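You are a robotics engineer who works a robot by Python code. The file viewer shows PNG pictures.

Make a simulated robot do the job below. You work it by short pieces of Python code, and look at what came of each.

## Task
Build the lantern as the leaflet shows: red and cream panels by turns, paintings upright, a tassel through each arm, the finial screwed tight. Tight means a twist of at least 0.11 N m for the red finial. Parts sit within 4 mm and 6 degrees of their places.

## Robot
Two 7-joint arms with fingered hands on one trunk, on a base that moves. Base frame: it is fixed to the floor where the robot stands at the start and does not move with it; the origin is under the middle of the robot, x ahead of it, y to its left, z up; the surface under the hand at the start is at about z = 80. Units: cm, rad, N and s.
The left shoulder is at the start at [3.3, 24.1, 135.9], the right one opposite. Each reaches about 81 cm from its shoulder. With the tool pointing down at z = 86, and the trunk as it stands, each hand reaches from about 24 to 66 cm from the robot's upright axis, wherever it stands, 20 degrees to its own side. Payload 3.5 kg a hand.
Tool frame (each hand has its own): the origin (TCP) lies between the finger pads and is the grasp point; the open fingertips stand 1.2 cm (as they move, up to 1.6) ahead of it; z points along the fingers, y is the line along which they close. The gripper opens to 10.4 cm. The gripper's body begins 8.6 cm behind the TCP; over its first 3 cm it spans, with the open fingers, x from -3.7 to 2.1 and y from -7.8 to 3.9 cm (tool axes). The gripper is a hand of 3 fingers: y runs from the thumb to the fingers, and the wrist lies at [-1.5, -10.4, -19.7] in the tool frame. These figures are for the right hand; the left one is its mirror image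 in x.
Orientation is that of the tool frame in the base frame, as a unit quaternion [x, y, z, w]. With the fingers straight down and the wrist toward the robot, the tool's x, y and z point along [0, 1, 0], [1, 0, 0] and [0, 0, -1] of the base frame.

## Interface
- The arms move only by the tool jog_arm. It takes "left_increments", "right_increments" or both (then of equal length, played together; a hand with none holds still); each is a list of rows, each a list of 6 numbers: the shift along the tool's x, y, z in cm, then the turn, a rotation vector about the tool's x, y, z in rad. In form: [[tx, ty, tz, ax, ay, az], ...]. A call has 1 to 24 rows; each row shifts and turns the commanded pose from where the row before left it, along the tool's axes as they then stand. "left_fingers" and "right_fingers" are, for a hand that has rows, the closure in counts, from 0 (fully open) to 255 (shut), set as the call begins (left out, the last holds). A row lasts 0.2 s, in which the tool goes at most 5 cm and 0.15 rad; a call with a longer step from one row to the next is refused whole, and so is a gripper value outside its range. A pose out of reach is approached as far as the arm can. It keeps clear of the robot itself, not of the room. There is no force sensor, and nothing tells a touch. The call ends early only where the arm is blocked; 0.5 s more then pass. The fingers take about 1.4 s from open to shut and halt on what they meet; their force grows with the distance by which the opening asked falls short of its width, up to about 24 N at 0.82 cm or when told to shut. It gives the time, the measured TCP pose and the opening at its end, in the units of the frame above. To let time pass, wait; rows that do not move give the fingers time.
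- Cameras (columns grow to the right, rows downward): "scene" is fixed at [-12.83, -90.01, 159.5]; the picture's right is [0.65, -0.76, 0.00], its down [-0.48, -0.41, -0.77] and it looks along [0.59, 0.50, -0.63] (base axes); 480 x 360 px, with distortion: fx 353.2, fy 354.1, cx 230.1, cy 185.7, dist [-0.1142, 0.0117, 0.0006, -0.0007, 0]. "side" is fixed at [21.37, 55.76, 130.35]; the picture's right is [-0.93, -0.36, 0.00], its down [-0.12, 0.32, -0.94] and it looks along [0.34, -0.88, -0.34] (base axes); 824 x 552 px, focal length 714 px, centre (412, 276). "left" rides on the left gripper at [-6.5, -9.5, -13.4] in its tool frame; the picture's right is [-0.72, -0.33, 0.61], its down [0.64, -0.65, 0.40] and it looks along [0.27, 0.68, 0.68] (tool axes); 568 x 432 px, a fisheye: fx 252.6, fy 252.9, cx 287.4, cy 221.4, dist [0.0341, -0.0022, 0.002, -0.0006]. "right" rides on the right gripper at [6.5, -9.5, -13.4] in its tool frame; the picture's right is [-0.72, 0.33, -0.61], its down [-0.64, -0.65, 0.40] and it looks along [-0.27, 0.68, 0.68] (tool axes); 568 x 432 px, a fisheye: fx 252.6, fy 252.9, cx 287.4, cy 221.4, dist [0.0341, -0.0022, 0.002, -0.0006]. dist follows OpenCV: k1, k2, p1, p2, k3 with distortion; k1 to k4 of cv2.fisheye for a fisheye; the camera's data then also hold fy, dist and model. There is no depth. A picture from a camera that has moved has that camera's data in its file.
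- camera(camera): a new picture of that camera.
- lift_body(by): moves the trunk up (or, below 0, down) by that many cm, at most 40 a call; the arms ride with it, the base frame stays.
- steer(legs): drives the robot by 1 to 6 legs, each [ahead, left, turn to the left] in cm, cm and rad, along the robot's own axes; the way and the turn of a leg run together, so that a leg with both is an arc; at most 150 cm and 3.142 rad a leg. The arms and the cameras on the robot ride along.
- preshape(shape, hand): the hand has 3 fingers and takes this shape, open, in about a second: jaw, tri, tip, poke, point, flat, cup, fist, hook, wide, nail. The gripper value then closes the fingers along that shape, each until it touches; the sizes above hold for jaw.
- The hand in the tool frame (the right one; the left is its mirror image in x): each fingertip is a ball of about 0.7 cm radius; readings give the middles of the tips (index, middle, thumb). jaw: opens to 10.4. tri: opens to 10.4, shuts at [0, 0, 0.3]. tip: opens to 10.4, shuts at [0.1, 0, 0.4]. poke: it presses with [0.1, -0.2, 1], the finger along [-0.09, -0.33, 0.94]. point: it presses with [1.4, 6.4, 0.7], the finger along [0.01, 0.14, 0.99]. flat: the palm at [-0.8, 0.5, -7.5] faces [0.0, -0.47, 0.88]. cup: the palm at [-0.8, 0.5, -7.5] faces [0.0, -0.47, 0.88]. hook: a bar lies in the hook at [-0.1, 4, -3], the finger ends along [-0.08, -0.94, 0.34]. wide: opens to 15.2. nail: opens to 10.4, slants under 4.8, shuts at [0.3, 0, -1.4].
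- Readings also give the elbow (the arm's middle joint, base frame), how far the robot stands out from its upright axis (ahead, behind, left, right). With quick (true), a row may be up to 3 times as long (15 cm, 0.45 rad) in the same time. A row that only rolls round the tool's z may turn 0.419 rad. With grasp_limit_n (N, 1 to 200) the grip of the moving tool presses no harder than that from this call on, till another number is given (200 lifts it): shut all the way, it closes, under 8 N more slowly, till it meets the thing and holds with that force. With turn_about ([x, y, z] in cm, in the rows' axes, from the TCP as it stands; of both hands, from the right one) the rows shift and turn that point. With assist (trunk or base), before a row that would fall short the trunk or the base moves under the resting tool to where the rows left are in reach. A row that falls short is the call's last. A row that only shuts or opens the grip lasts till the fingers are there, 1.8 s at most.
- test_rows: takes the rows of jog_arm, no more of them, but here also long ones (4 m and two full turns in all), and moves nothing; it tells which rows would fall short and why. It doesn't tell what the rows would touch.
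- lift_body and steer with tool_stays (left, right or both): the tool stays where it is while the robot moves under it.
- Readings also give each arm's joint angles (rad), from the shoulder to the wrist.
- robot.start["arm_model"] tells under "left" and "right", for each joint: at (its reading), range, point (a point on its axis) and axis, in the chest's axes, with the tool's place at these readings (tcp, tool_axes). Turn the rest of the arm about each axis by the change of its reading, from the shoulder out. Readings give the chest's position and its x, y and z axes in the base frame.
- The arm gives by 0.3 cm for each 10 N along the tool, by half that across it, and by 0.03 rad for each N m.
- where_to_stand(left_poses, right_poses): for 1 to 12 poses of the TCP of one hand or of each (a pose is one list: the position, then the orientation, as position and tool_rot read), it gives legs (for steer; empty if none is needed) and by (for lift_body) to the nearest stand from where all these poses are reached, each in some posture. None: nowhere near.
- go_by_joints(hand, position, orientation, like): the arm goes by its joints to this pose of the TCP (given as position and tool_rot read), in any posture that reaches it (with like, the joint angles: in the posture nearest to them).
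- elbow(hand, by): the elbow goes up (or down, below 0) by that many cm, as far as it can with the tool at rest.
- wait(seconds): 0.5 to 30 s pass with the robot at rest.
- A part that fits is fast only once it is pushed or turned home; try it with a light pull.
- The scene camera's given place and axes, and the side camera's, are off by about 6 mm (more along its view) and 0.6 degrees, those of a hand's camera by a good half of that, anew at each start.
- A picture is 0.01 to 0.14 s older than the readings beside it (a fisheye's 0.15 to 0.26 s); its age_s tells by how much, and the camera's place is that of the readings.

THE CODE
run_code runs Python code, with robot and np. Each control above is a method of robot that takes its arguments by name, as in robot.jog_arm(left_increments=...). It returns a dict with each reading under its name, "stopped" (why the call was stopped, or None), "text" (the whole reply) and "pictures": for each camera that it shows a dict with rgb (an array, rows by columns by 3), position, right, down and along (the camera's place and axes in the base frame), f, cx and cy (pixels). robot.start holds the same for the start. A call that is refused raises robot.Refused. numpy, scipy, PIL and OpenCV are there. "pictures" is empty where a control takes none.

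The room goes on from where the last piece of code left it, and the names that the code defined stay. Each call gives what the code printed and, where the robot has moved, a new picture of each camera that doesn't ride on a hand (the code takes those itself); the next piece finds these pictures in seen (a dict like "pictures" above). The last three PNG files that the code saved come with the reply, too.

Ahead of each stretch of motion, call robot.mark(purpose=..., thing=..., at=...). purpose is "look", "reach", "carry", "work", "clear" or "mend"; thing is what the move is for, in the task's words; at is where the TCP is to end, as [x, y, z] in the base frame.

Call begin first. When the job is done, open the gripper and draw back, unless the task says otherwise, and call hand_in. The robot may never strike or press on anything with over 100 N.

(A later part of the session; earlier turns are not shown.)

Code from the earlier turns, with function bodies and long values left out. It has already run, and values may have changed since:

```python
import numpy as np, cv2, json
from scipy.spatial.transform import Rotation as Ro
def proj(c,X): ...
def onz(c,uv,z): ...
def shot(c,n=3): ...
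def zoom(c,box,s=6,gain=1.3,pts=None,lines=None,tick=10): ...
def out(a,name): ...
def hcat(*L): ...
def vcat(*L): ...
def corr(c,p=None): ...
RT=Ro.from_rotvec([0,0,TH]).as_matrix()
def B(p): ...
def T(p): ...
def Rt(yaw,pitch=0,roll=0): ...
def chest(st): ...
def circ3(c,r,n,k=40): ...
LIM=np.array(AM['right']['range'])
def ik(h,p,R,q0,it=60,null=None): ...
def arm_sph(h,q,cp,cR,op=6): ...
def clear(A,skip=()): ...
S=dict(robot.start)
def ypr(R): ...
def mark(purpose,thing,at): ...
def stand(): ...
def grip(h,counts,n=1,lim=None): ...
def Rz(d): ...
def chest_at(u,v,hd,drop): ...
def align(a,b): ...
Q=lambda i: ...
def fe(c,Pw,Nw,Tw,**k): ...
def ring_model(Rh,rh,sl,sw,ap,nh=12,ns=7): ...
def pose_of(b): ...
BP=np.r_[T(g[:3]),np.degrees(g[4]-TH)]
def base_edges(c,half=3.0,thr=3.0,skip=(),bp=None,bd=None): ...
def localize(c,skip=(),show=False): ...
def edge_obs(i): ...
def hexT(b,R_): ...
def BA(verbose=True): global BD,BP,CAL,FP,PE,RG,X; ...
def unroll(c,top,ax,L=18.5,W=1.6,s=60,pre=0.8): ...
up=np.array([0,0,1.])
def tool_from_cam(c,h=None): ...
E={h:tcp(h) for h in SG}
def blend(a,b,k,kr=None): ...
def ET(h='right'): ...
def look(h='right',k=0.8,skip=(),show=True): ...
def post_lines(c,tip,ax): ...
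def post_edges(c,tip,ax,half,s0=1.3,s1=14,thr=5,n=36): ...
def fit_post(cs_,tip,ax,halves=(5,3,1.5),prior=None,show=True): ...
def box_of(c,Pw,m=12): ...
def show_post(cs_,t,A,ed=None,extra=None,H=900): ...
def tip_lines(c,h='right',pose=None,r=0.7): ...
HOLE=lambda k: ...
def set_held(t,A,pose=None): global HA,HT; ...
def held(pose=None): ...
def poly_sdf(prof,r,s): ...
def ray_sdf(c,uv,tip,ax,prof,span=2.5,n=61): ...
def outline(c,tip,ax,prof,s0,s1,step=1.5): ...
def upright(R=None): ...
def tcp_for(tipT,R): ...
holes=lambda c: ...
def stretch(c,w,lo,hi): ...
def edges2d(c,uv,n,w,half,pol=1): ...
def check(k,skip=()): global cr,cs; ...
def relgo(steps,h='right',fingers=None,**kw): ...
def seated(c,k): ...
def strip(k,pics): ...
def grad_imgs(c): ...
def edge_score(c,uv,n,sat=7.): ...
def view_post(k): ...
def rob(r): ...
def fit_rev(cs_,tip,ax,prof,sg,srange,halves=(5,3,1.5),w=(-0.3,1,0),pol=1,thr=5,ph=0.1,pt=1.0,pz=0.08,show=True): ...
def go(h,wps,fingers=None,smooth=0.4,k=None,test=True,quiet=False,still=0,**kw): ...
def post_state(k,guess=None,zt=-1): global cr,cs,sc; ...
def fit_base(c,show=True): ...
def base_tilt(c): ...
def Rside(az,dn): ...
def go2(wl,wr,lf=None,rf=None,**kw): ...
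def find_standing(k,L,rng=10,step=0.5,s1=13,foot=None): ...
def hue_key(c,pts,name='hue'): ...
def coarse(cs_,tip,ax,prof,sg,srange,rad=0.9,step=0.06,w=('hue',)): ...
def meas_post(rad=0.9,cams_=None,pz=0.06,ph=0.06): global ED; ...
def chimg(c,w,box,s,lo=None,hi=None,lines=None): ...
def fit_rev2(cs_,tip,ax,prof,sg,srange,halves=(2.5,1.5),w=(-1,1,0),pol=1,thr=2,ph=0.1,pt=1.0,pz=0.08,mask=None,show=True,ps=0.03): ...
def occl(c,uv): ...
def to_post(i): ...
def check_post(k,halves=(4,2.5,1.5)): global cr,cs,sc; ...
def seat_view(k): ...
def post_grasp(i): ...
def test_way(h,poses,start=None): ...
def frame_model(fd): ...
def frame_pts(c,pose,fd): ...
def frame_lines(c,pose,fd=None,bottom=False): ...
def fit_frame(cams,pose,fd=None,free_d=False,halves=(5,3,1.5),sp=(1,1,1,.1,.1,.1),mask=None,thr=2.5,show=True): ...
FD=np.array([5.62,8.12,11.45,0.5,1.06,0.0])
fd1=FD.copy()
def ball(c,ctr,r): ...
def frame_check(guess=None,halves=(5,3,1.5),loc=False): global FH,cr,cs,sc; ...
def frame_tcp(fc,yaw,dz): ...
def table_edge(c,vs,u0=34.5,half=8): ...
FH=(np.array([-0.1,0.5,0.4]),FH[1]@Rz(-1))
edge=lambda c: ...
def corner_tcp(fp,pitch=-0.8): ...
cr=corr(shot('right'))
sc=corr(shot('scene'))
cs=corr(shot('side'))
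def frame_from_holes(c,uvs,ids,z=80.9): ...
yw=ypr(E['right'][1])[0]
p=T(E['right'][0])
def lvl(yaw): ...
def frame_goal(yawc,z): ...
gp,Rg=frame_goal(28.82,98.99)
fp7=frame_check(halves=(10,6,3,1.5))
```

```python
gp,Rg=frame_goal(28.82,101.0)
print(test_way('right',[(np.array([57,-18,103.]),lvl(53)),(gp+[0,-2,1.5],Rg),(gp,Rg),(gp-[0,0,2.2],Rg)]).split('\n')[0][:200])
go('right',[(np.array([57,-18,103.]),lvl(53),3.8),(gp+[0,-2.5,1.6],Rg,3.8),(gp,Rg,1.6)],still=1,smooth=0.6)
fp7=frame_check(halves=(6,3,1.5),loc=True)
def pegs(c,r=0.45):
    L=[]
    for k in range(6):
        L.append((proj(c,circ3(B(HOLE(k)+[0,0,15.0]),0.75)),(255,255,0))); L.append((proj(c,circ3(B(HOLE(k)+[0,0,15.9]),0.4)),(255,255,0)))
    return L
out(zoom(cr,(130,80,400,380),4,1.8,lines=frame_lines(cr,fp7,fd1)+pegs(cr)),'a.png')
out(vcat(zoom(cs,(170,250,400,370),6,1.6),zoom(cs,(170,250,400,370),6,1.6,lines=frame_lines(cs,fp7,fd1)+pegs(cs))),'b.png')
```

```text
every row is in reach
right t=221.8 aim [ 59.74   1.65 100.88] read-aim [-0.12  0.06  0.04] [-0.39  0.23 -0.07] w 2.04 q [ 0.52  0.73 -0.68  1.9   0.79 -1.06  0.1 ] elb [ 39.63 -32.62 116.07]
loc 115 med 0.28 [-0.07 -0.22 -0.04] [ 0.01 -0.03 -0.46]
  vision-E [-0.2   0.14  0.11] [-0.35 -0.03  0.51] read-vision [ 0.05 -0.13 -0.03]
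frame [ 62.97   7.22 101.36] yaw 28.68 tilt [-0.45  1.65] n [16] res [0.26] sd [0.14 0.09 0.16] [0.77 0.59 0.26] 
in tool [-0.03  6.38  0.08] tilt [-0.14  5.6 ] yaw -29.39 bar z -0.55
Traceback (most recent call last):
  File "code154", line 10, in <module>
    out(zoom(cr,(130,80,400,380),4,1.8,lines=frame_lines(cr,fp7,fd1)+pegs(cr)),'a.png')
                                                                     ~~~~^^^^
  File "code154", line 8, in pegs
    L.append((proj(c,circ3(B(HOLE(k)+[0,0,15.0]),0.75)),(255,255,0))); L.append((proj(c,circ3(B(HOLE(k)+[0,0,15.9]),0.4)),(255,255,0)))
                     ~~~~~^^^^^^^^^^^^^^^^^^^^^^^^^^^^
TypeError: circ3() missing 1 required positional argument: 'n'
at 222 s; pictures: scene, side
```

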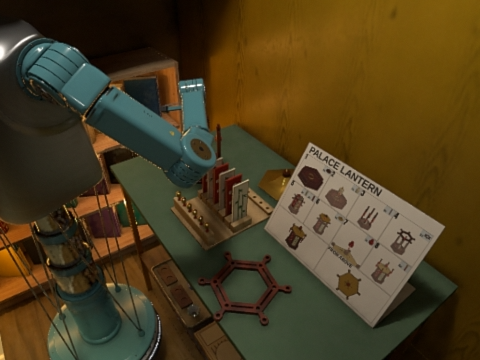

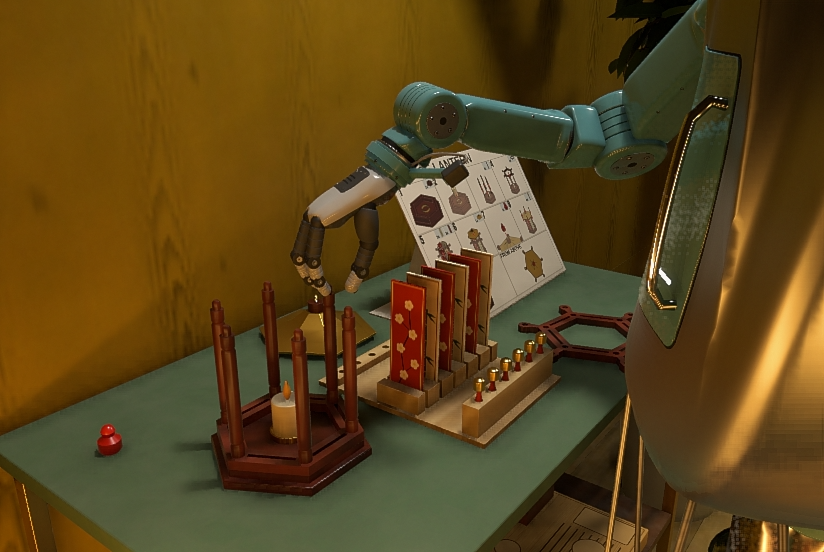

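```python
cs=corr(shot('side')); sc=corr(shot('scene'))
out(hcat(zoom(sc,(185,240,305,335),6,1.8),zoom(cs,(400,235,640,400),4,1.6)),'a.png')
print(stand(),T(chest(S)[0]),S.keys())
```

```text
[ 9.4   1.7  20.34] [ 10.51   2.3  135.8 ] dict_keys(['stopped', 'text', 'clock', 'left_position', 'left_tool_rot', 'left_gripper_width', 'left_shape', 'left_fingertips', 'left_joint angles', 'left_elbow', 'right_position', 'right_tool_rot', 'right_gripper_width', 'right_shape', 'right_fingertips', 'right_joint angles', 'right_elbow', "right joints allow a turn about the tool's z of", 'trunk travel left (down, up)', 'robot x, y, heading', 'stands out', 'chest position', 'chest axes'])
at 222 s; pictures: a.png
```

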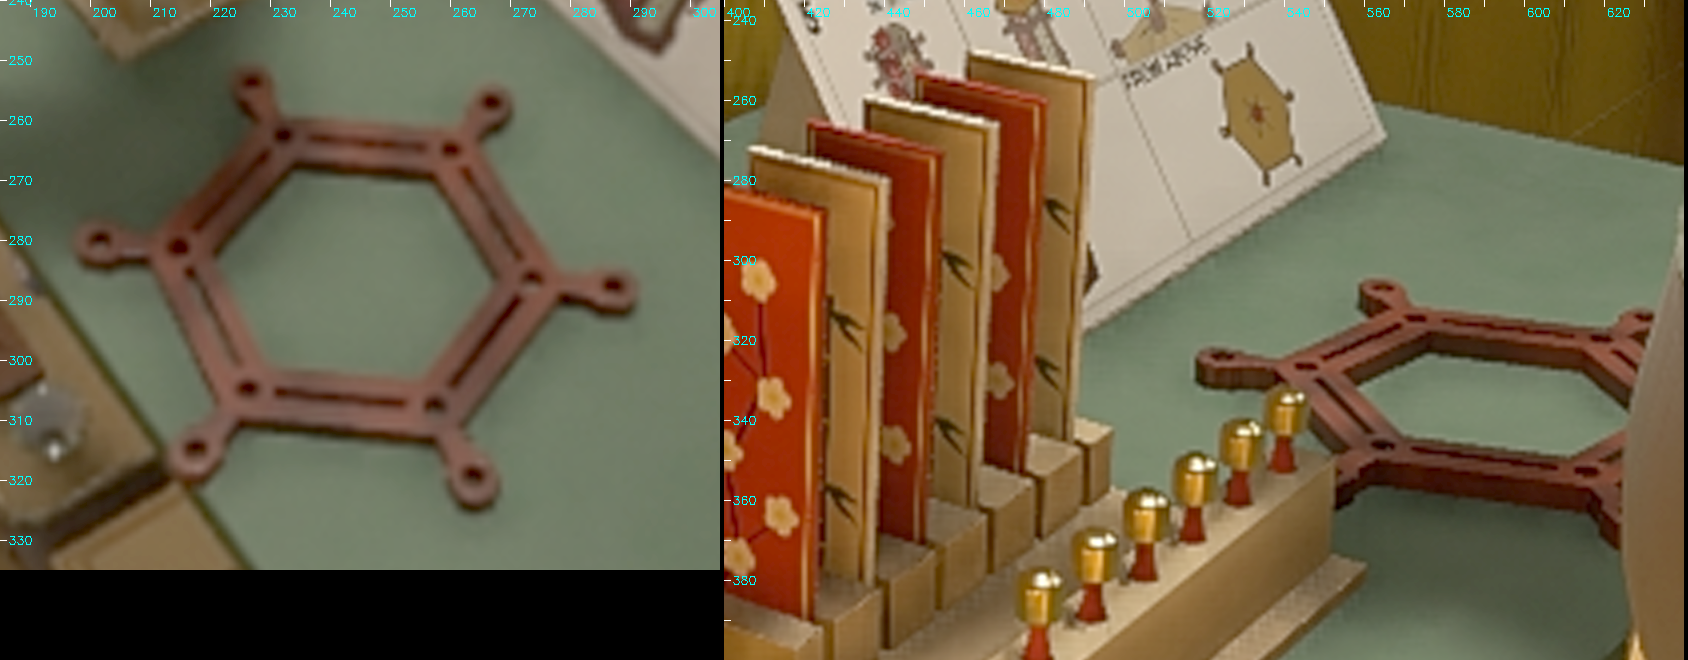

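```python
g0=frame_from_holes(sc,[(287.3,287.5),(267,257),(227,253.3),(201.7,280),(217.7,314.7),(263.7,319)],[6,7,8,9,10,11])
fp8,_,D=fit_frame([cs,sc],g0,halves=(2,1.5),sp=(1,1,.03,.002,.002,.1))
print(S['stands out'])
def Rup(az,p=10,roll=0):
    a,p=np.radians(az),np.radians(p); z=np.array([np.cos(a)*np.cos(p),np.sin(a)*np.cos(p),np.sin(p)]); x=np.array([np.sin(a),-np.cos(a),0])
    return RT@np.c_[x,np.cross(z,x),z]@Rz(roll)
rng=np.random.default_rng(0)
def sols(h,pT,R,st,n=25):
    cp,cR=chest_at(*st); o=[]
    for i in range(n):
        q0=LIM[:,0]+(LIM[:,1]-LIM[:,0])*rng.uniform(0.15,0.85,7)
        q_,e=ik(h,cR.T@(B(pT)-cp),cR.T@R,q0,it=80)
        if e<0.05:
            A=arm_sph(h,q_,cp,cR,3); m=np.min(np.minimum(q_-LIM[:,0],LIM[:,1]-q_)); body=np.min(np.linalg.norm(T(A[:21,:3])[:,:2]-np.array(st[:2]),axis=1)-A[:21,3])
            o.append((m,q_,T(A[14,:3]),body))
    return sorted(o,key=lambda x:-x[0])
for st in [(9.4,1.7,20.3,0),(9.4,1.7,-20,0),(5,-5,-20,0),(0,-10,-10,0),(0,0,-20,5)]:
    print(st)
    for nm,pT,R in [('pick-30',(31,-44,80.4),Rup(-30)),('pick0',(31.5,-47,80.4),Rup(0)),('place',(56.6,7.4,98.5),Rup(-1.2))]:
        for m,q_,el,b in sols('right',np.array(pT),R,st)[:2]: print('  ',nm,'%.2f'%m,q_,el,'%.0f'%b)
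```

```text
[ 45.86 -45.66 -41.32] 0.2926867359102516
frame [ 45.85 -45.6   80.8 ] yaw -41.25 tilt [ 0.02 -0.  ] n [116, 155] res [0.37 0.24] sd [0.02 0.03 0.02] [0.1  0.1  0.18] 
[52.7, 24.0, 38.6, 50.6]
(9.4, 1.7, 20.3, 0)
   pick-30 0.54 [-0.4   0.74 -1.2   1.23 -0.94 -1.47 -0.24] [ 18.42 -40.11 113.58] 29
   pick-30 0.40 [-0.75  0.42 -0.33  1.23 -1.53 -1.03 -0.41] [  7.91 -36.74 114.3 ] 29
   pick0 0.49 [-0.24  0.73 -1.81  0.76 -1.08 -1.52  0.14] [ 20.1  -39.21 112.69] 36
   pick0 0.46 [-0.14  0.06  2.09  0.76 -1.95  1.47 -2.28] [ 15.97 -26.19 106.69] 22
   place 0.53 [ 0.33  0.15 -1.09  1.59 -0.77 -1.48 -1.65] [ 30.59 -18.15 107.36] 20
   place 0.45 [ 0.37  0.17 -1.15  1.59  2.42  1.51  1.53] [ 31.82 -18.29 107.81] 21
(9.4, 1.7, -20, 0)
   pick-30 1.07 [ 0.12  0.7  -1.28  1.24 -1.15 -0.94 -0.72] [  0.88 -39.24 111.25] 29
   pick-30 1.07 [ 0.01  0.66 -1.07  1.24 -1.26 -0.84 -0.77] [ -1.   -37.77 110.59] 29
   pick0 0.90 [ 0.3   0.82 -1.54  0.93 -1.92 -0.79 -0.01] [  2.78 -42.92 114.09] 39
   pick0 0.77 [-0.17  0.4   0.03  0.93 -0.77  0.64 -2.23] [ -2.65 -32.23 108.23] 30
   place 0.03 [ 0.62 -0.37 -1.61  0.99 -0.53 -1.11 -1.57] [ 22.56 -14.25 113.19] 14
   place 0.03 [ 0.51 -0.37 -1.46  0.99 -0.68 -1.05 -1.67] [ 20.58 -13.45 111.99] 13
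(5, -5, -20, 0)
   pick-30 0.93 [ 0.12  0.53 -1.22  1.23 -1.11 -0.97 -0.92] [ -1.6  -41.96 108.74] 23
   pick-30 0.93 [ 0.1   0.52 -1.18  1.23 -1.13 -0.95 -0.93] [ -1.93 -41.69 108.63] 23
   pick0 0.77 [ 0.09  0.71 -1.05  1.09 -2.09 -0.52 -0.21] [ -3.73 -46.22 111.47] 36
   pick0 0.62 [-0.19  0.22  0.1   1.09  2.07 -0.52  1.04] [ -6.14 -33.7  106.63] 24
(0, -10, -10, 0)
   pick-30 0.86 [ 0.12  0.46 -1.22  1.22 -1.   -1.13 -0.94] [  0.32 -45.7  107.93] 21
   pick-30 0.78 [-0.04  0.38 -0.89  1.22 -1.2  -0.96 -1.04] [ -3.12 -43.06 107.02] 21
   pick0 1.11 [ 0.06  0.71 -1.12  1.19 -1.64 -0.64 -0.56] [ -2.36 -51.94 111.38] 32
   pick0 1.06 [-0.04  0.66 -0.93  1.19 -1.79 -0.55 -0.53] [ -4.13 -50.7  110.68] 32
(0, 0, -20, 5)
   pick-30 1.08 [ 0.25  0.68 -1.2   1.42 -0.91 -0.92 -1.07] [ -4.65 -41.83 106.32] 30
   pick-30 1.00 [ 0.39  0.71 -1.42  1.42 -0.84 -1.01 -0.98] [ -2.46 -43.24 107.46] 30
   pick0 0.89 [ 0.25  0.85 -1.09  1.23 -1.97 -0.41 -0.22] [ -6.54 -45.55 109.63] 40
   pick0 0.84 [-0.1   0.44 -0.1   1.23 -1.06  0.36 -1.8 ] [-10.19 -35.15 103.31] 30
at 222 s; pictures: none, as the robot has not moved
```

```python
az=-11.25; ea=np.array([np.cos(np.radians(az)),np.sin(np.radians(az)),0]); fc=T(fp8[0]); fc[2]=80.87
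bar0=fc-6.87*ea; bar1=bar0-7.6*ea; print(bar0,bar1,fc-7.6*ea)
st=(9.4,1.7,20.3,0); cp,cR=chest(S)
q=np.array([-0.4,0.74,-1.2,1.23,-0.94,-1.47,-0.24])
seq=[(bar1-[0,0,0.5],Rup(az,p_)) for p_ in (10,-10,-30,-50,-70,-85,-95)]+[(bar0,Rup(az,-95)),(bar0+[0,0,8],Rup(az,-95)),(np.array([48,-38,103]),Rup(az-20,-90))]
for pT,R in seq:
    q,e=ik('right',cR.T@(B(pT)-cp),cR.T@R,q); A=arm_sph('right',q,cp,cR,4); c=clear(A,('table','rarm')); k=min(c,key=lambda k:c[k][0]); print(pT,'%.2f'%e,q,T(A[14,:3]),k,c[k])
p=T(E['right'][0])
way=[(p+[0,-3,3],Rt(65)),(np.array([54,-25,104]),Rt(110)),(np.array([44,-42,101]),Rt(150)),(bar0+[0,0,8],Rup(az,-92)),(bar0,Rup(az,-92)),(bar1,Rup(az,-92)),(bar1-[0,0,.5],Rup(az,-40)),(bar1-[0,0,.5],Rup(az,10)),(bar1+[6,0,3],Rup(az,10)),(np.array([46,-44,103]),Rup(az,10)),(np.array([55,-15,103]),Rup(-1.2,10)),(np.array([56.6,7.4,102]),Rup(-1.2,10))]
print(test_way('right',way[:8]))
```

```text
[ 39.11 -44.26  80.87] [ 31.66 -42.78  80.87] [ 38.39 -44.12  80.87]
[ 31.66 -42.78  80.37] 0.00 [-0.39  0.77 -1.33  1.1  -1.18 -1.44 -0.16] [ 18.79 -40.47 113.93] tassels (17.9, 8)
[ 31.66 -42.78  80.37] 0.00 [-0.41  1.05 -1.34  1.53 -1.   -1.17 -0.32] [ 23.03 -45.18 119.76] tassels (18.4, 8)
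[ 31.66 -42.78  80.37] 0.00 [-0.35  1.28 -1.34  1.76 -0.74 -0.82 -0.46] [ 27.3  -47.14 125.11] tassels (18.4, 12)
[ 31.66 -42.78  80.37] 0.00 [-0.17  1.44 -1.38  1.83 -0.16 -0.41 -0.89] [ 30.38 -47.49 129.09] tassels (18.1, 12)
[ 31.66 -42.78  80.37] 0.00 [ 0.28  1.47 -1.66  1.71  1.41 -0.41 -2.36] [ 32.33 -46.93 129.88] tassels (15.8, 1)
[ 31.66 -42.78  80.37] 0.00 [ 0.35  1.39 -1.61  1.5   1.87 -0.77 -2.79] [ 33.34 -45.95 127.83] tassels (13.9, 1)
[ 31.66 -42.78  80.37] 0.00 [ 0.39  1.29 -1.59  1.31  1.99 -1.03 -2.92] [ 34.25 -44.63 125.39] tassels (12.9, 1)
[ 39.11 -44.26  80.87] 0.55 [ 0.44  1.17 -1.41  0.99  1.95 -1.29 -3.  ] [ 35.79 -42.45 122.76] tassels (13.2, 2)
[ 39.11 -44.26  88.87] 0.00 [ 0.49  1.44 -1.39  1.36  1.94 -1.33 -2.89] [ 34.36 -45.98 129.89] panels (15.2, 1)
[ 48 -38 103] 0.00 [ 0.73  1.61 -1.16  1.57  2.08 -1.56 -2.4 ] [ 33.18 -47.18 135.24] panels (12.4, 8)
every row is in reach
right fingertips at the last pose, as now bent (base frame): [[19.7, -50.1, 78.6], [20.5, -48.6, 78.5], [19.3, -49.3, 81.9]]
at 222 s; pictures: scene, side
```

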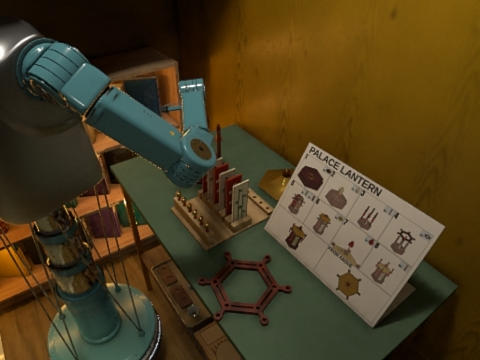

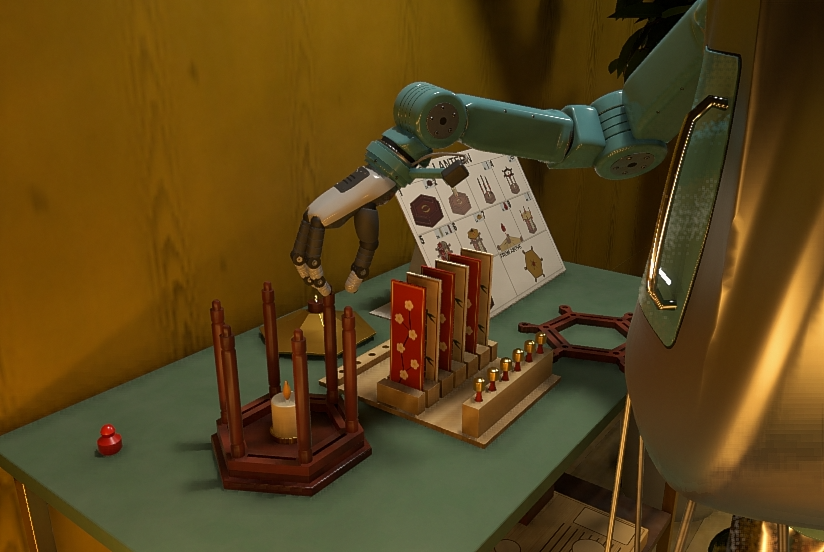

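```python
t_=test_way('right',way); print(t_)
assert 'every row' in t_
mark('mend','top frame',bar0)
go('right',[(p+[0,-3,3],Rt(65),3),(np.array([54,-25,104]),Rt(110),4.8,0.14),(np.array([44,-42,100]),Rt(150),4.8,0.14),(bar0+[0,0,4],Rup(az,-93),4,0.14)],fingers=142,still=1)
cr=corr(shot('right'))
fp8=frame_check(guess=fp8,halves=(6,3,1.5))
out(zoom(cr,(40,150,400,432),3,1.8,lines=frame_lines(cr,fp8,fd1)),'a.png')
```

```text
every row is in reach
right fingertips at the last pose, as now bent (base frame): [[57.1, -8.3, 100.5], [57.6, -6.7, 100.4], [56.6, -7.5, 103.7]]
right t=226.0 aim [ 39.11 -44.26  84.87] read-aim [-0.41  0.09 -0.32] [ 0.52  0.26 -0.36] w 4.55 q [-0.05  1.26 -0.71  1.24  1.72 -1.4  -2.9 ] elb [ 31.64 -45.43 124.6 ]
frame [ 46.19 -45.44  80.83] yaw -41.30 tilt [ 0.09 -0.01] n [159] res [0.21] sd [0.01 0.01 0.03] [0.28 0.25 0.08] 
in tool [-0.21 -7.88  3.23] tilt [-0.41  3.34] yaw 150.05 bar z 3.69
at 226 s; pictures: scene, side, a.png
```

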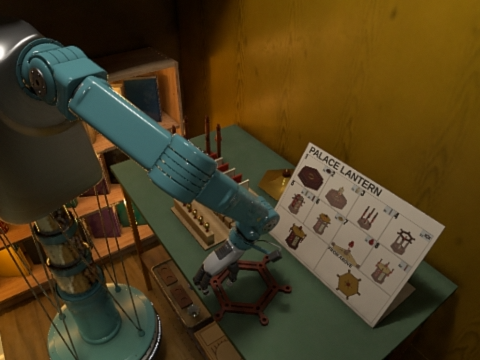

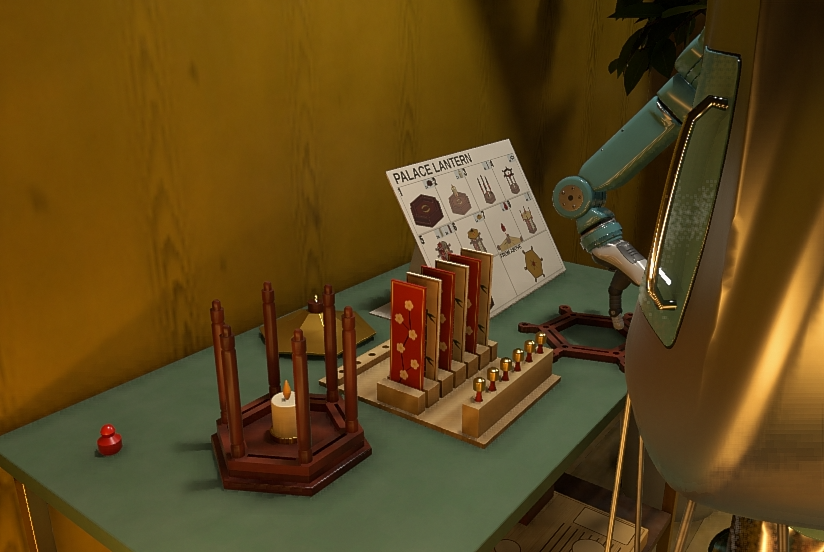

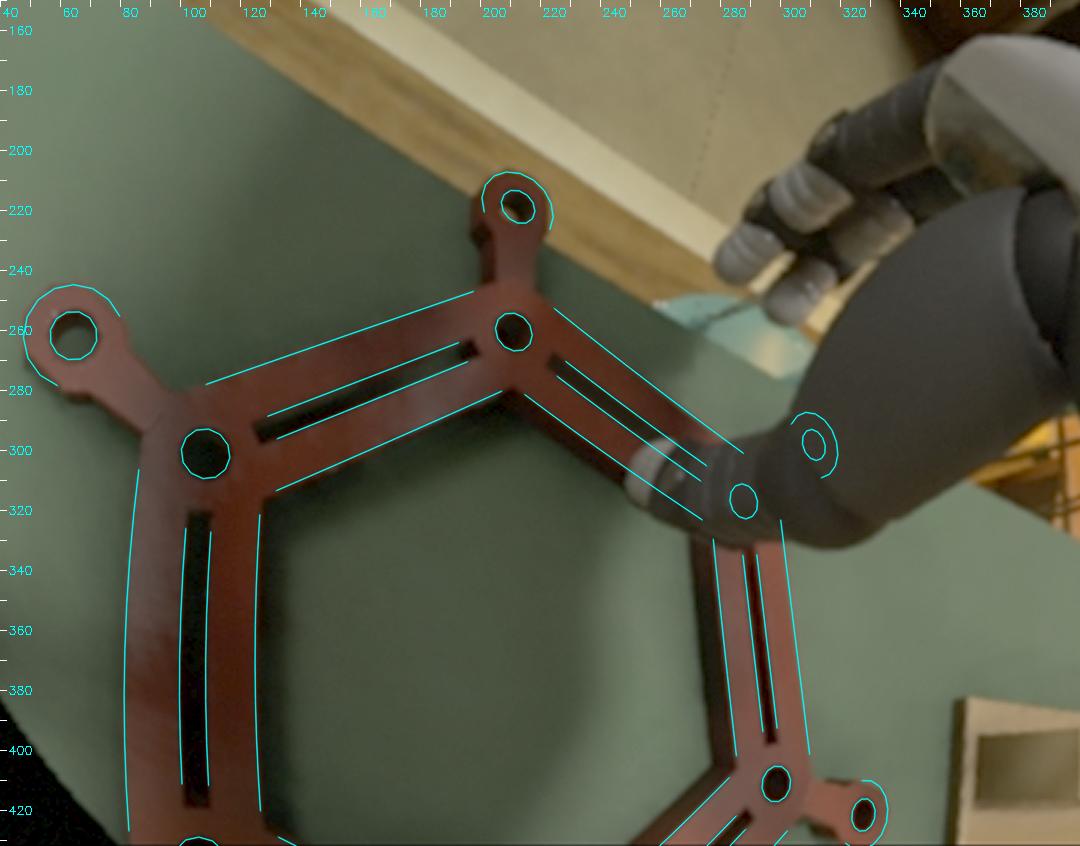

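```python
p=T(E['right'][0]); R=E['right'][1]; el=np.array([-ea[1],ea[0],0])
p1=p+0.6*ea+0.2*el+[0,0,-3.25]; p2=p1-(0.85+7.55)*ea
mark('mend','top frame',p2)
go('right',[(p1+[0,0,1.2],R,1.5),(p1,R,0.8),(p1-0.9*ea,R,0.6),(p2,R,1.4)],still=1,k=0)
g0=(fp8[0]-B(7.55*ea),fp8[1])
fp9=frame_check(guess=g0,halves=(8,5,3,1.5))
out(zoom(cr,(40,150,400,432),3,1.8,lines=frame_lines(cr,fp9,fd1)),'a.png')
fps,_,_=fit_frame([cs,sc],fp9,halves=(2.5,1.5),sp=(1,1,.1,.002,.002,.1))
out(hcat(zoom(sc,(150,240,280,350),7,1.8,lines=frame_lines(sc,fps,fd1))),'b.png')
```

```text
right t=228.8 aim [ 31.44 -42.49  81.48] read-aim [-0.25  0.07 -0.1 ] [ 0.12  0.09 -0.25] w 4.66 q [-0.27  1.28 -0.73  1.41  1.72 -1.15 -2.82] elb [ 29.49 -46.29 124.94]
frame [ 39.5  -43.83  80.74] yaw -40.75 tilt [ 0.03 -0.2 ] n [124] res [0.26] sd [0.01 0.01 0.02] [0.24 0.27 0.08] 
in tool [-0.22 -8.36 -0.07] tilt [-0.31  3.19] yaw 150.77 bar z 0.39
frame [ 39.02 -44.11  80.72] yaw -40.51 tilt [ 0.04 -0.18] n [70, 65] res [0.24 0.28] sd [0.03 0.05 0.03] [0.1  0.11 0.22]
at 229 s; pictures: scene, side, a.png, b.png
```

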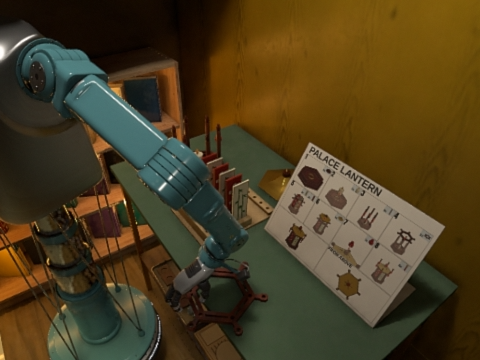

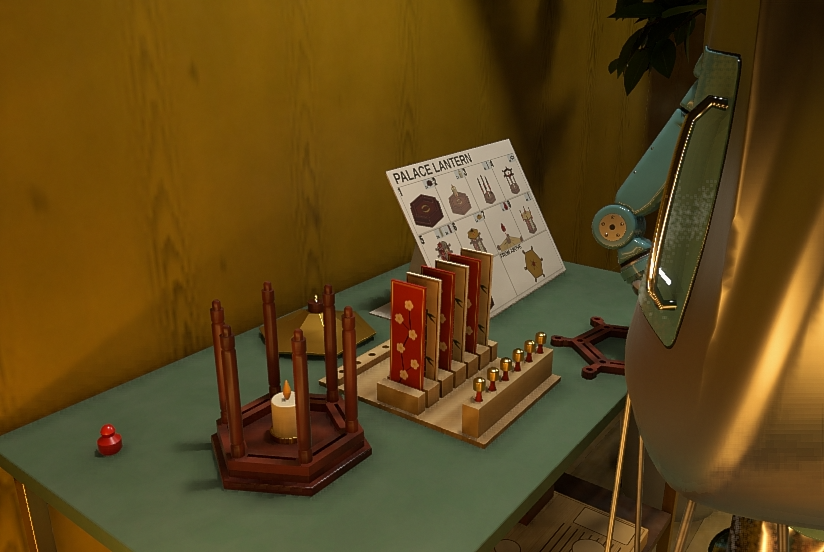

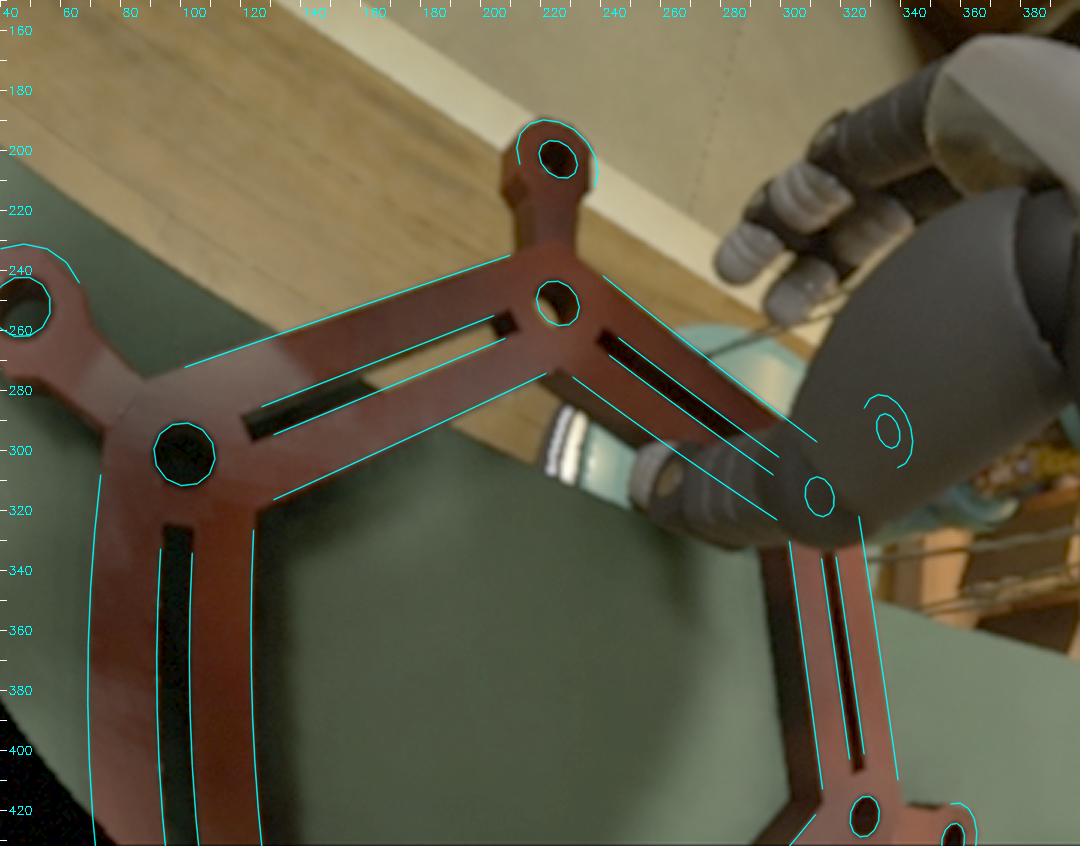

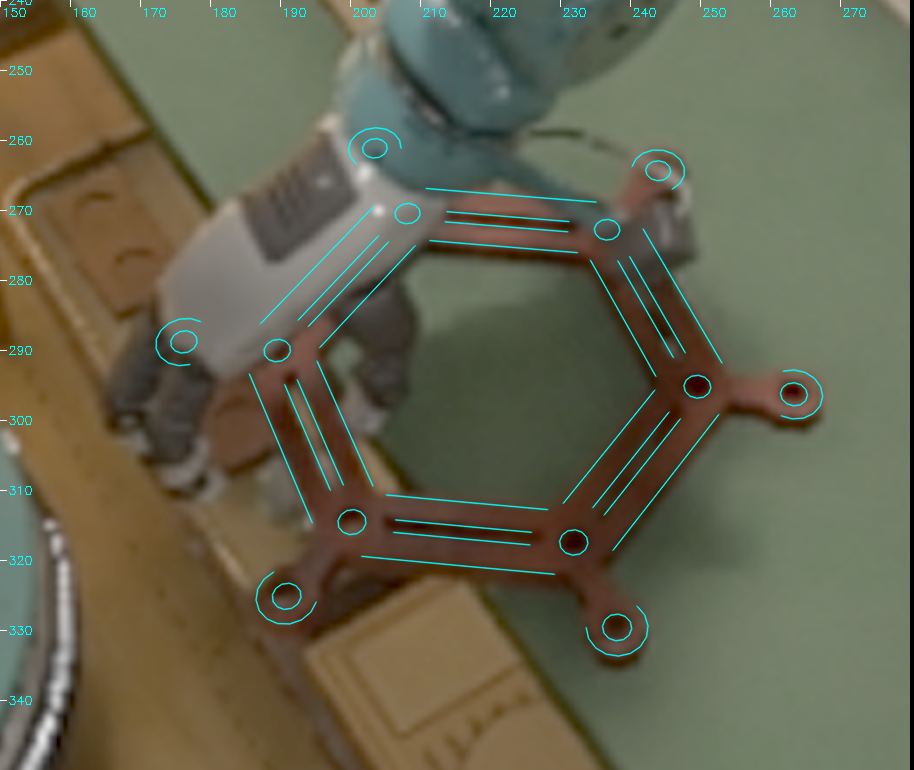

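```python
def table_edge2(c,vs,z,u0=34.5,half=8,w=(0,-1,0)):
    Pw=B(np.c_[np.full(len(vs),u0),vs,np.full(len(vs),z)]); N=np.tile(B([1,0,0]),(len(vs),1)); Tn=np.tile(B([0,1,0]),(len(vs),1))
    e,n,b=fe(c,Pw,N,Tn,half=half,w=w); X_=np.array([T(onz(c,q,z)).ravel() for q in e]); return np.c_[X_[:,:2],b]
print(table_edge2(cr,np.r_[np.arange(-55,-51,1.),np.arange(-46,-43,0.7)],79.74,w=(-1,0,0)))
print(T(tool_from_cam(cr)[0]),T(E['right'][0]))
```

```text
[[ 34.97 -54.98  26.84]
 [ 34.99 -53.99   0.  ]
 [ 34.99 -53.     0.  ]
 [ 34.99 -52.01   0.  ]
 [ 35.04 -46.07   0.  ]
 [ 34.32 -45.27  13.56]
 [ 35.02 -44.68   0.  ]
 [ 35.07 -44.     0.  ]
 [ 34.46 -43.19   2.48]]
[ 31.27 -42.38  81.14] [ 31.44 -42.49  81.48]
at 229 s; pictures: none, as the robot has not moved
```

```python
E['right']=tool_from_cam(cr); p=T(E['right'][0]); R=E['right'][1]
az=-10.75; ea=np.array([np.cos(np.radians(az)),np.sin(np.radians(az)),0]); el=np.array([-ea[1],ea[0],0])
fc=T(fp9[0])-0.8*ea; b=fc-6.87*ea-[0,0,0.5]
wps=[(p-0.8*ea,R,0.8),(b+[0,0,1.0]-0.3*ea,Rup(az,-80),0.8,0.12),(b+[0,0,0.6]-0.35*ea,Rup(az,-55),1,0.13),(b+[0,0,0.25]-0.4*ea,Rup(az,-25),1,0.13),(b-0.5*ea,Rup(az,10),1,0.13)]
print(test_way('right',[(w[0],w[1]) for w in wps]+[(b+[6,0,3],Rup(az,10)),(np.array([46,-44,103]),Rup(az,10)),(np.array([55,-15,103]),Rup(-1.2,10)),(np.array([56.6,7.4,102]),Rup(-1.2,10)),(np.array([56.6,7.4,98.3]),Rup(-1.2,10))]))
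mark('mend','top frame',wps[-1][0])
go('right',wps,still=1,k=0.3)
fp9=frame_check(guess=(B(fc),fp9[1]),halves=(10,6,3,1.5))
out(zoom(cr,(150,120,480,432),3,1.8,lines=frame_lines(cr,fp9,fd1)),'a.png')
out(hcat(zoom(sc,(120,230,280,350),7,1.8)),'b.png')
```

```text
every row is in reach
right fingertips at the last pose, as now bent (base frame): [[57.3, -8.2, 95.5], [57.8, -6.6, 95.5], [56.3, -7.3, 101.5]]
right t=232.9 aim [ 31.47 -42.31  80.24] read-aim [0.02 0.03 0.24] [-0.42 -0.02 -0.03] w 4.65 q [-0.69  0.61 -0.66  1.1  -1.65 -1.15 -0.22] elb [ 11.76 -39.65 115.03]
frame [ 38.98 -43.87  81.2 ] yaw -40.82 tilt [0.11 0.08] n [234] res [0.29] sd [0.05 0.02 0.02] [0.08 0.09 0.13] 
in tool [-0.01  0.47  7.75] tilt [  0.51 -56.4 ] yaw 72.69 bar z 5.15
at 233 s; pictures: scene, side, a.png, b.png
```

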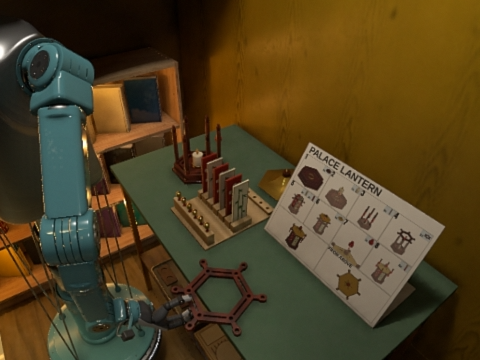

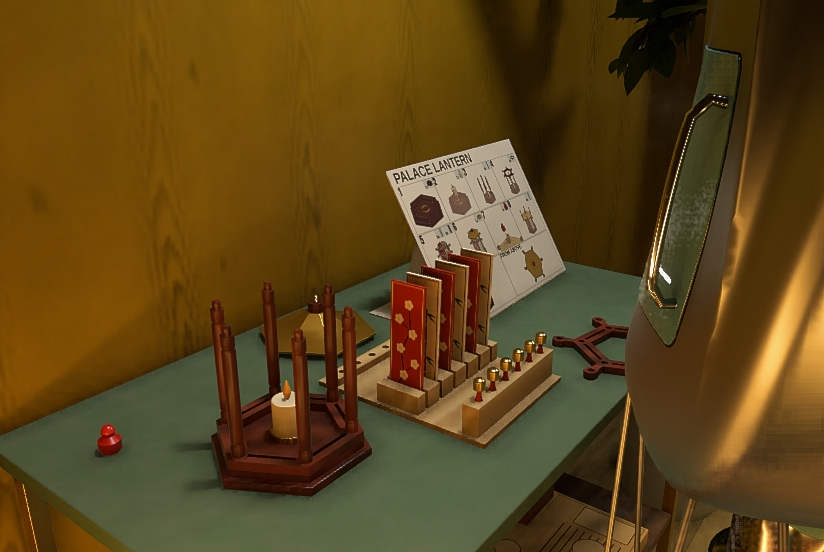

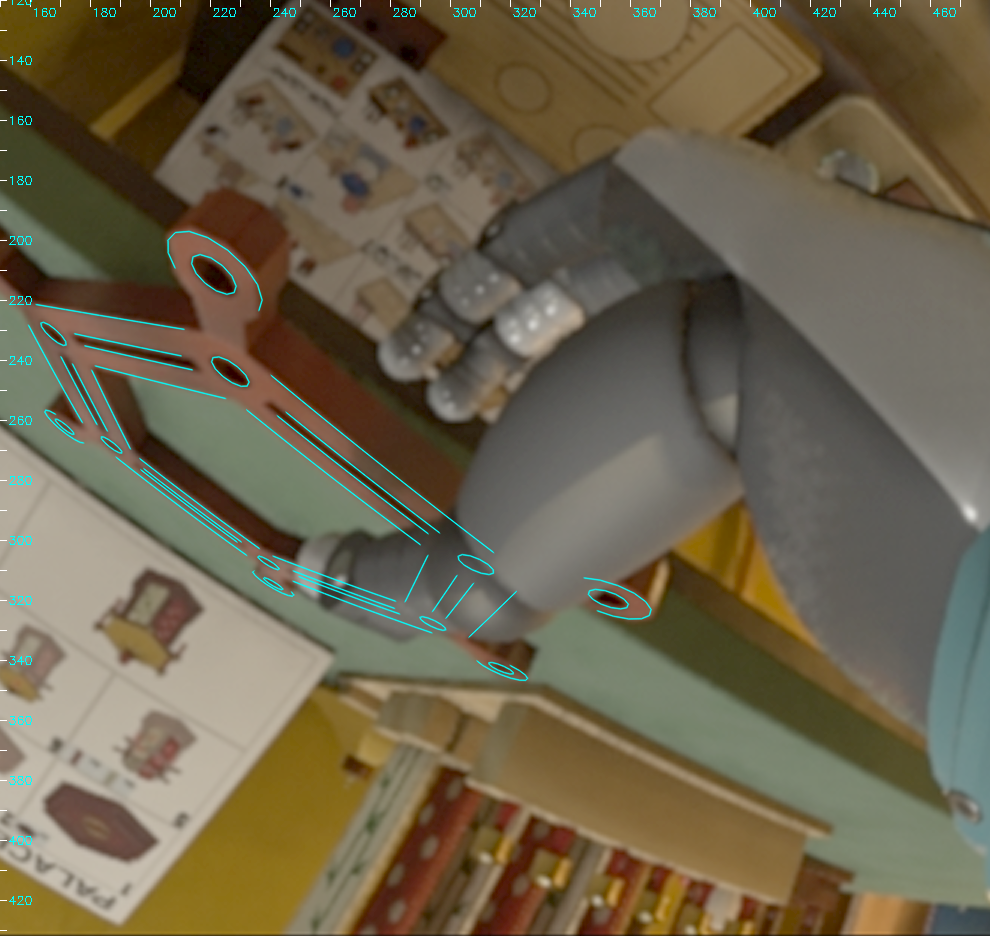

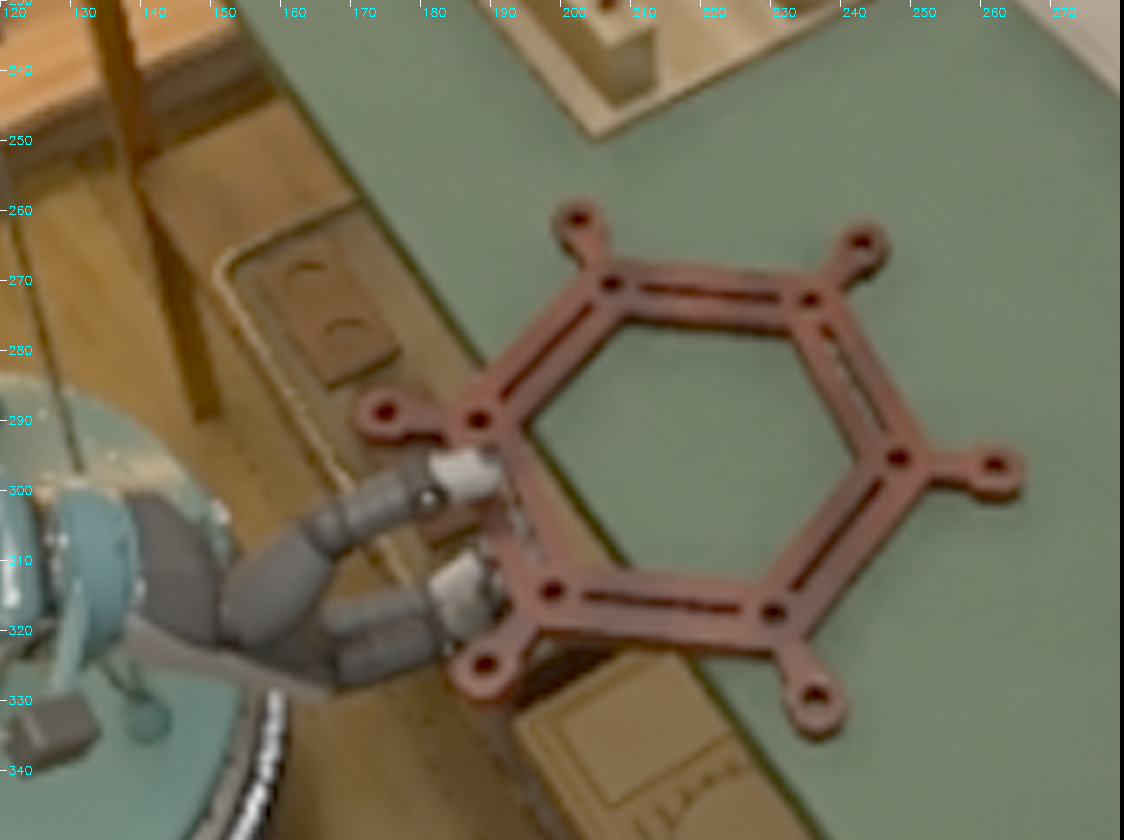

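```python
def frame_check(guess=None,halves=(5,3,1.5),loc=False,skip=()):
    global cr,cs,sc,FH
    cr=look(skip=skip) if loc else corr(shot('right')); cs=corr(shot('side')); sc=corr(shot('scene'))
    p_,R_=tool_from_cam(cr)
    fp_,_,D=fit_frame([cr],(p_+R_@FH[0],R_@FH[1]) if guess is None else guess,halves=halves)
    FH=(R_.T@(fp_[0]-p_),R_.T@fp_[1]); n=FH[1][:,2]; e=FH[1]@[np.cos(np.pi/6),np.sin(np.pi/6),0]
    print('bar in tool',FH[0]-6.87*e-0.5*n,'sag %.2f roll %.2f yaw %.2f'%(np.degrees(np.arctan2(e[1],e[2])),np.degrees(np.arctan2(n[0],-n[1])),np.degrees(np.arctan2(e[0],e[2]))))
    return fp_
R=E['right'][1]
d=T(R@np.array([0.08,-0.18,0.5])); relgo([d/2,d/2])
grip('right',244,3)
fp9=frame_check(guess=fp9,halves=(8,5,3,1.5))
out(zoom(cr,(150,170,400,380),4,1.8,lines=frame_lines(cr,fp9,fd1)),'a.png')
out(hcat(zoom(sc,(140,250,280,350),7,1.8)),'b.png')
```

```text
right t=233.8 aim [ 31.98 -42.44  80.53] read-aim [-0.26 -0.04  0.23] w 4.65 [[0.64, 3.04, 0.41], [-1.08, 2.99, 0.43], [0.08, -3.13, 0.34]]
right t=235.7 width 0.8 [[0.58, 0.97, 0.42], [-1.1, 0.96, 0.47], [0.1, -1.13, 0.15]]
frame [ 38.9  -43.81  81.97] yaw -41.01 tilt [-3.72 -1.69] n [147] res [0.55] sd [0.07 0.02 0.02] [0.15 0.14 0.17] 
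bar in tool [-0.2  -0.34  0.5 ] sag 6.43 roll 2.96 yaw 0.26
at 236 s; pictures: scene, side, a.png, b.png
```

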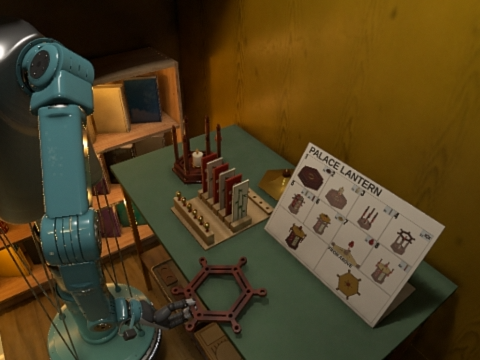

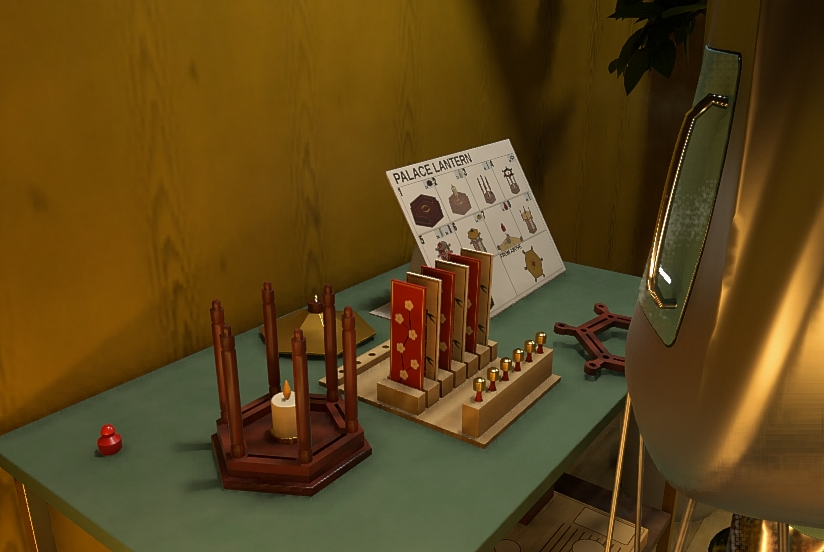

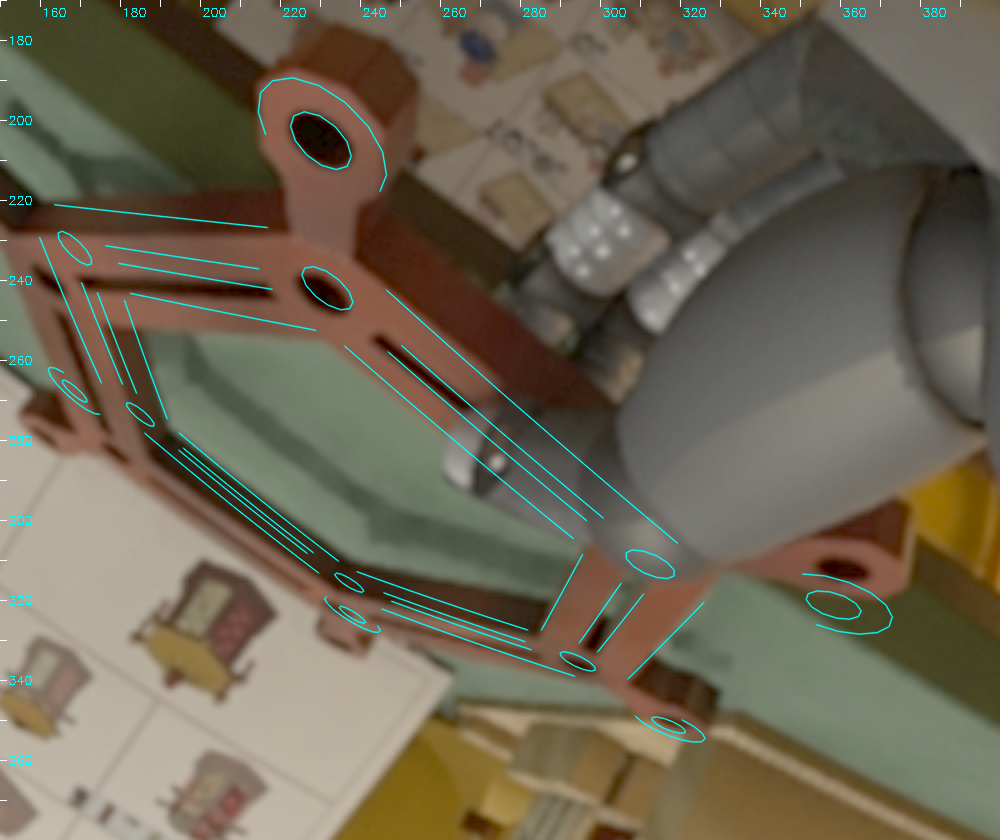

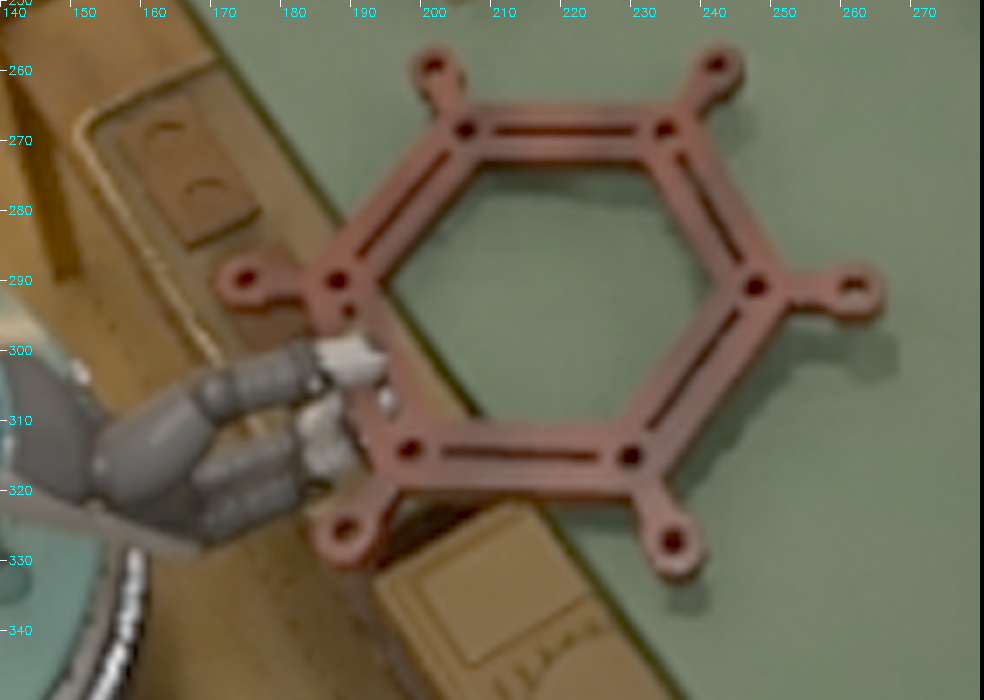

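```python
def FH_of(b,sag,roll,yaw):
    R0=np.c_[[0,0,1],[-1,0,0],[0,-1,0]]@Rz(-30)
    Rm=Ro.from_euler('x',-sag,degrees=True).as_matrix()@Ro.from_euler('z',roll,degrees=True).as_matrix()@Ro.from_euler('y',yaw,degrees=True).as_matrix()@R0
    e=Rm@[np.cos(np.pi/6),np.sin(np.pi/6),0]; return np.array(b)+6.87*e+0.5*Rm[:,2],Rm
def FH_par(F):
    n=F[1][:,2]; e=F[1]@[np.cos(np.pi/6),np.sin(np.pi/6),0]
    return F[0]-6.87*e-0.5*n,np.degrees(np.arctan2(e[1],e[2])),np.degrees(np.arctan2(n[0],-n[1])),np.degrees(np.arctan2(e[0],e[2]))
print(FH_par(FH_of([0,0,.4],5,2,1)))
def frame_multi(c,b,sags,rolls,yaws=(0,)):
    global FH
    p_,R_=tool_from_cam(c); best=None
    for s_ in sags:
        for r_ in rolls:
            for y_ in yaws:
                F=FH_of(b,s_,r_,y_); fp_,_,D=fit_frame([c],(p_+R_@F[0],R_@F[1]),halves=(4,2.5,1.5),show=False)
                _,idx,e,n=D[0]; res=np.abs(((proj(c,frame_pts(c,fp_,FD)[0][idx])-e)*n).sum(1)); scv=(res<0.5).sum()
                if best is None or scv>best[0]: best=(scv,fp_)
    fp_,_,D=fit_frame([c],best[1],halves=(1.5,)); FH=(R_.T@(fp_[0]-p_),R_.T@fp_[1]); print('inliers',best[0],'bar,sag,roll,yaw',FH_par(FH)); return fp_
cr=corr(shot('right')); cs=corr(shot('side')); sc=corr(shot('scene'))
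fp9=frame_multi(cr,[-0.1,-0.1,0.45],(1,3.5,6),(-3,0,3))
out(zoom(cr,(100,170,400,380),4,1.8,lines=frame_lines(cr,fp9,fd1)),'a.png')
out(hcat(zoom(sc,(140,250,280,350),6,1.8,lines=frame_lines(sc,fp9,fd1)),zoom(cs,(545,295,635,385),7,1.8,lines=frame_lines(cs,fp9,fd1))),'b.png')
```

```text
(array([0. , 0. , 0.4]), np.float64(5.0349030364818095), np.float64(2.0076334352310727), np.float64(1.0032611415856563))
frame [ 38.87 -43.76  82.47] yaw -41.02 tilt [-8.07  2.37] n [318] res [0.26] sd [0.03 0.01 0.01] [0.07 0.07 0.1 ] 
inliers 262 bar,sag,roll,yaw (array([-0.18, -0.23,  0.55]), np.float64(1.3598798729794102), np.float64(-0.23620700109525364), np.float64(0.010200009385451847))
at 236 s; pictures: a.png, b.png
```

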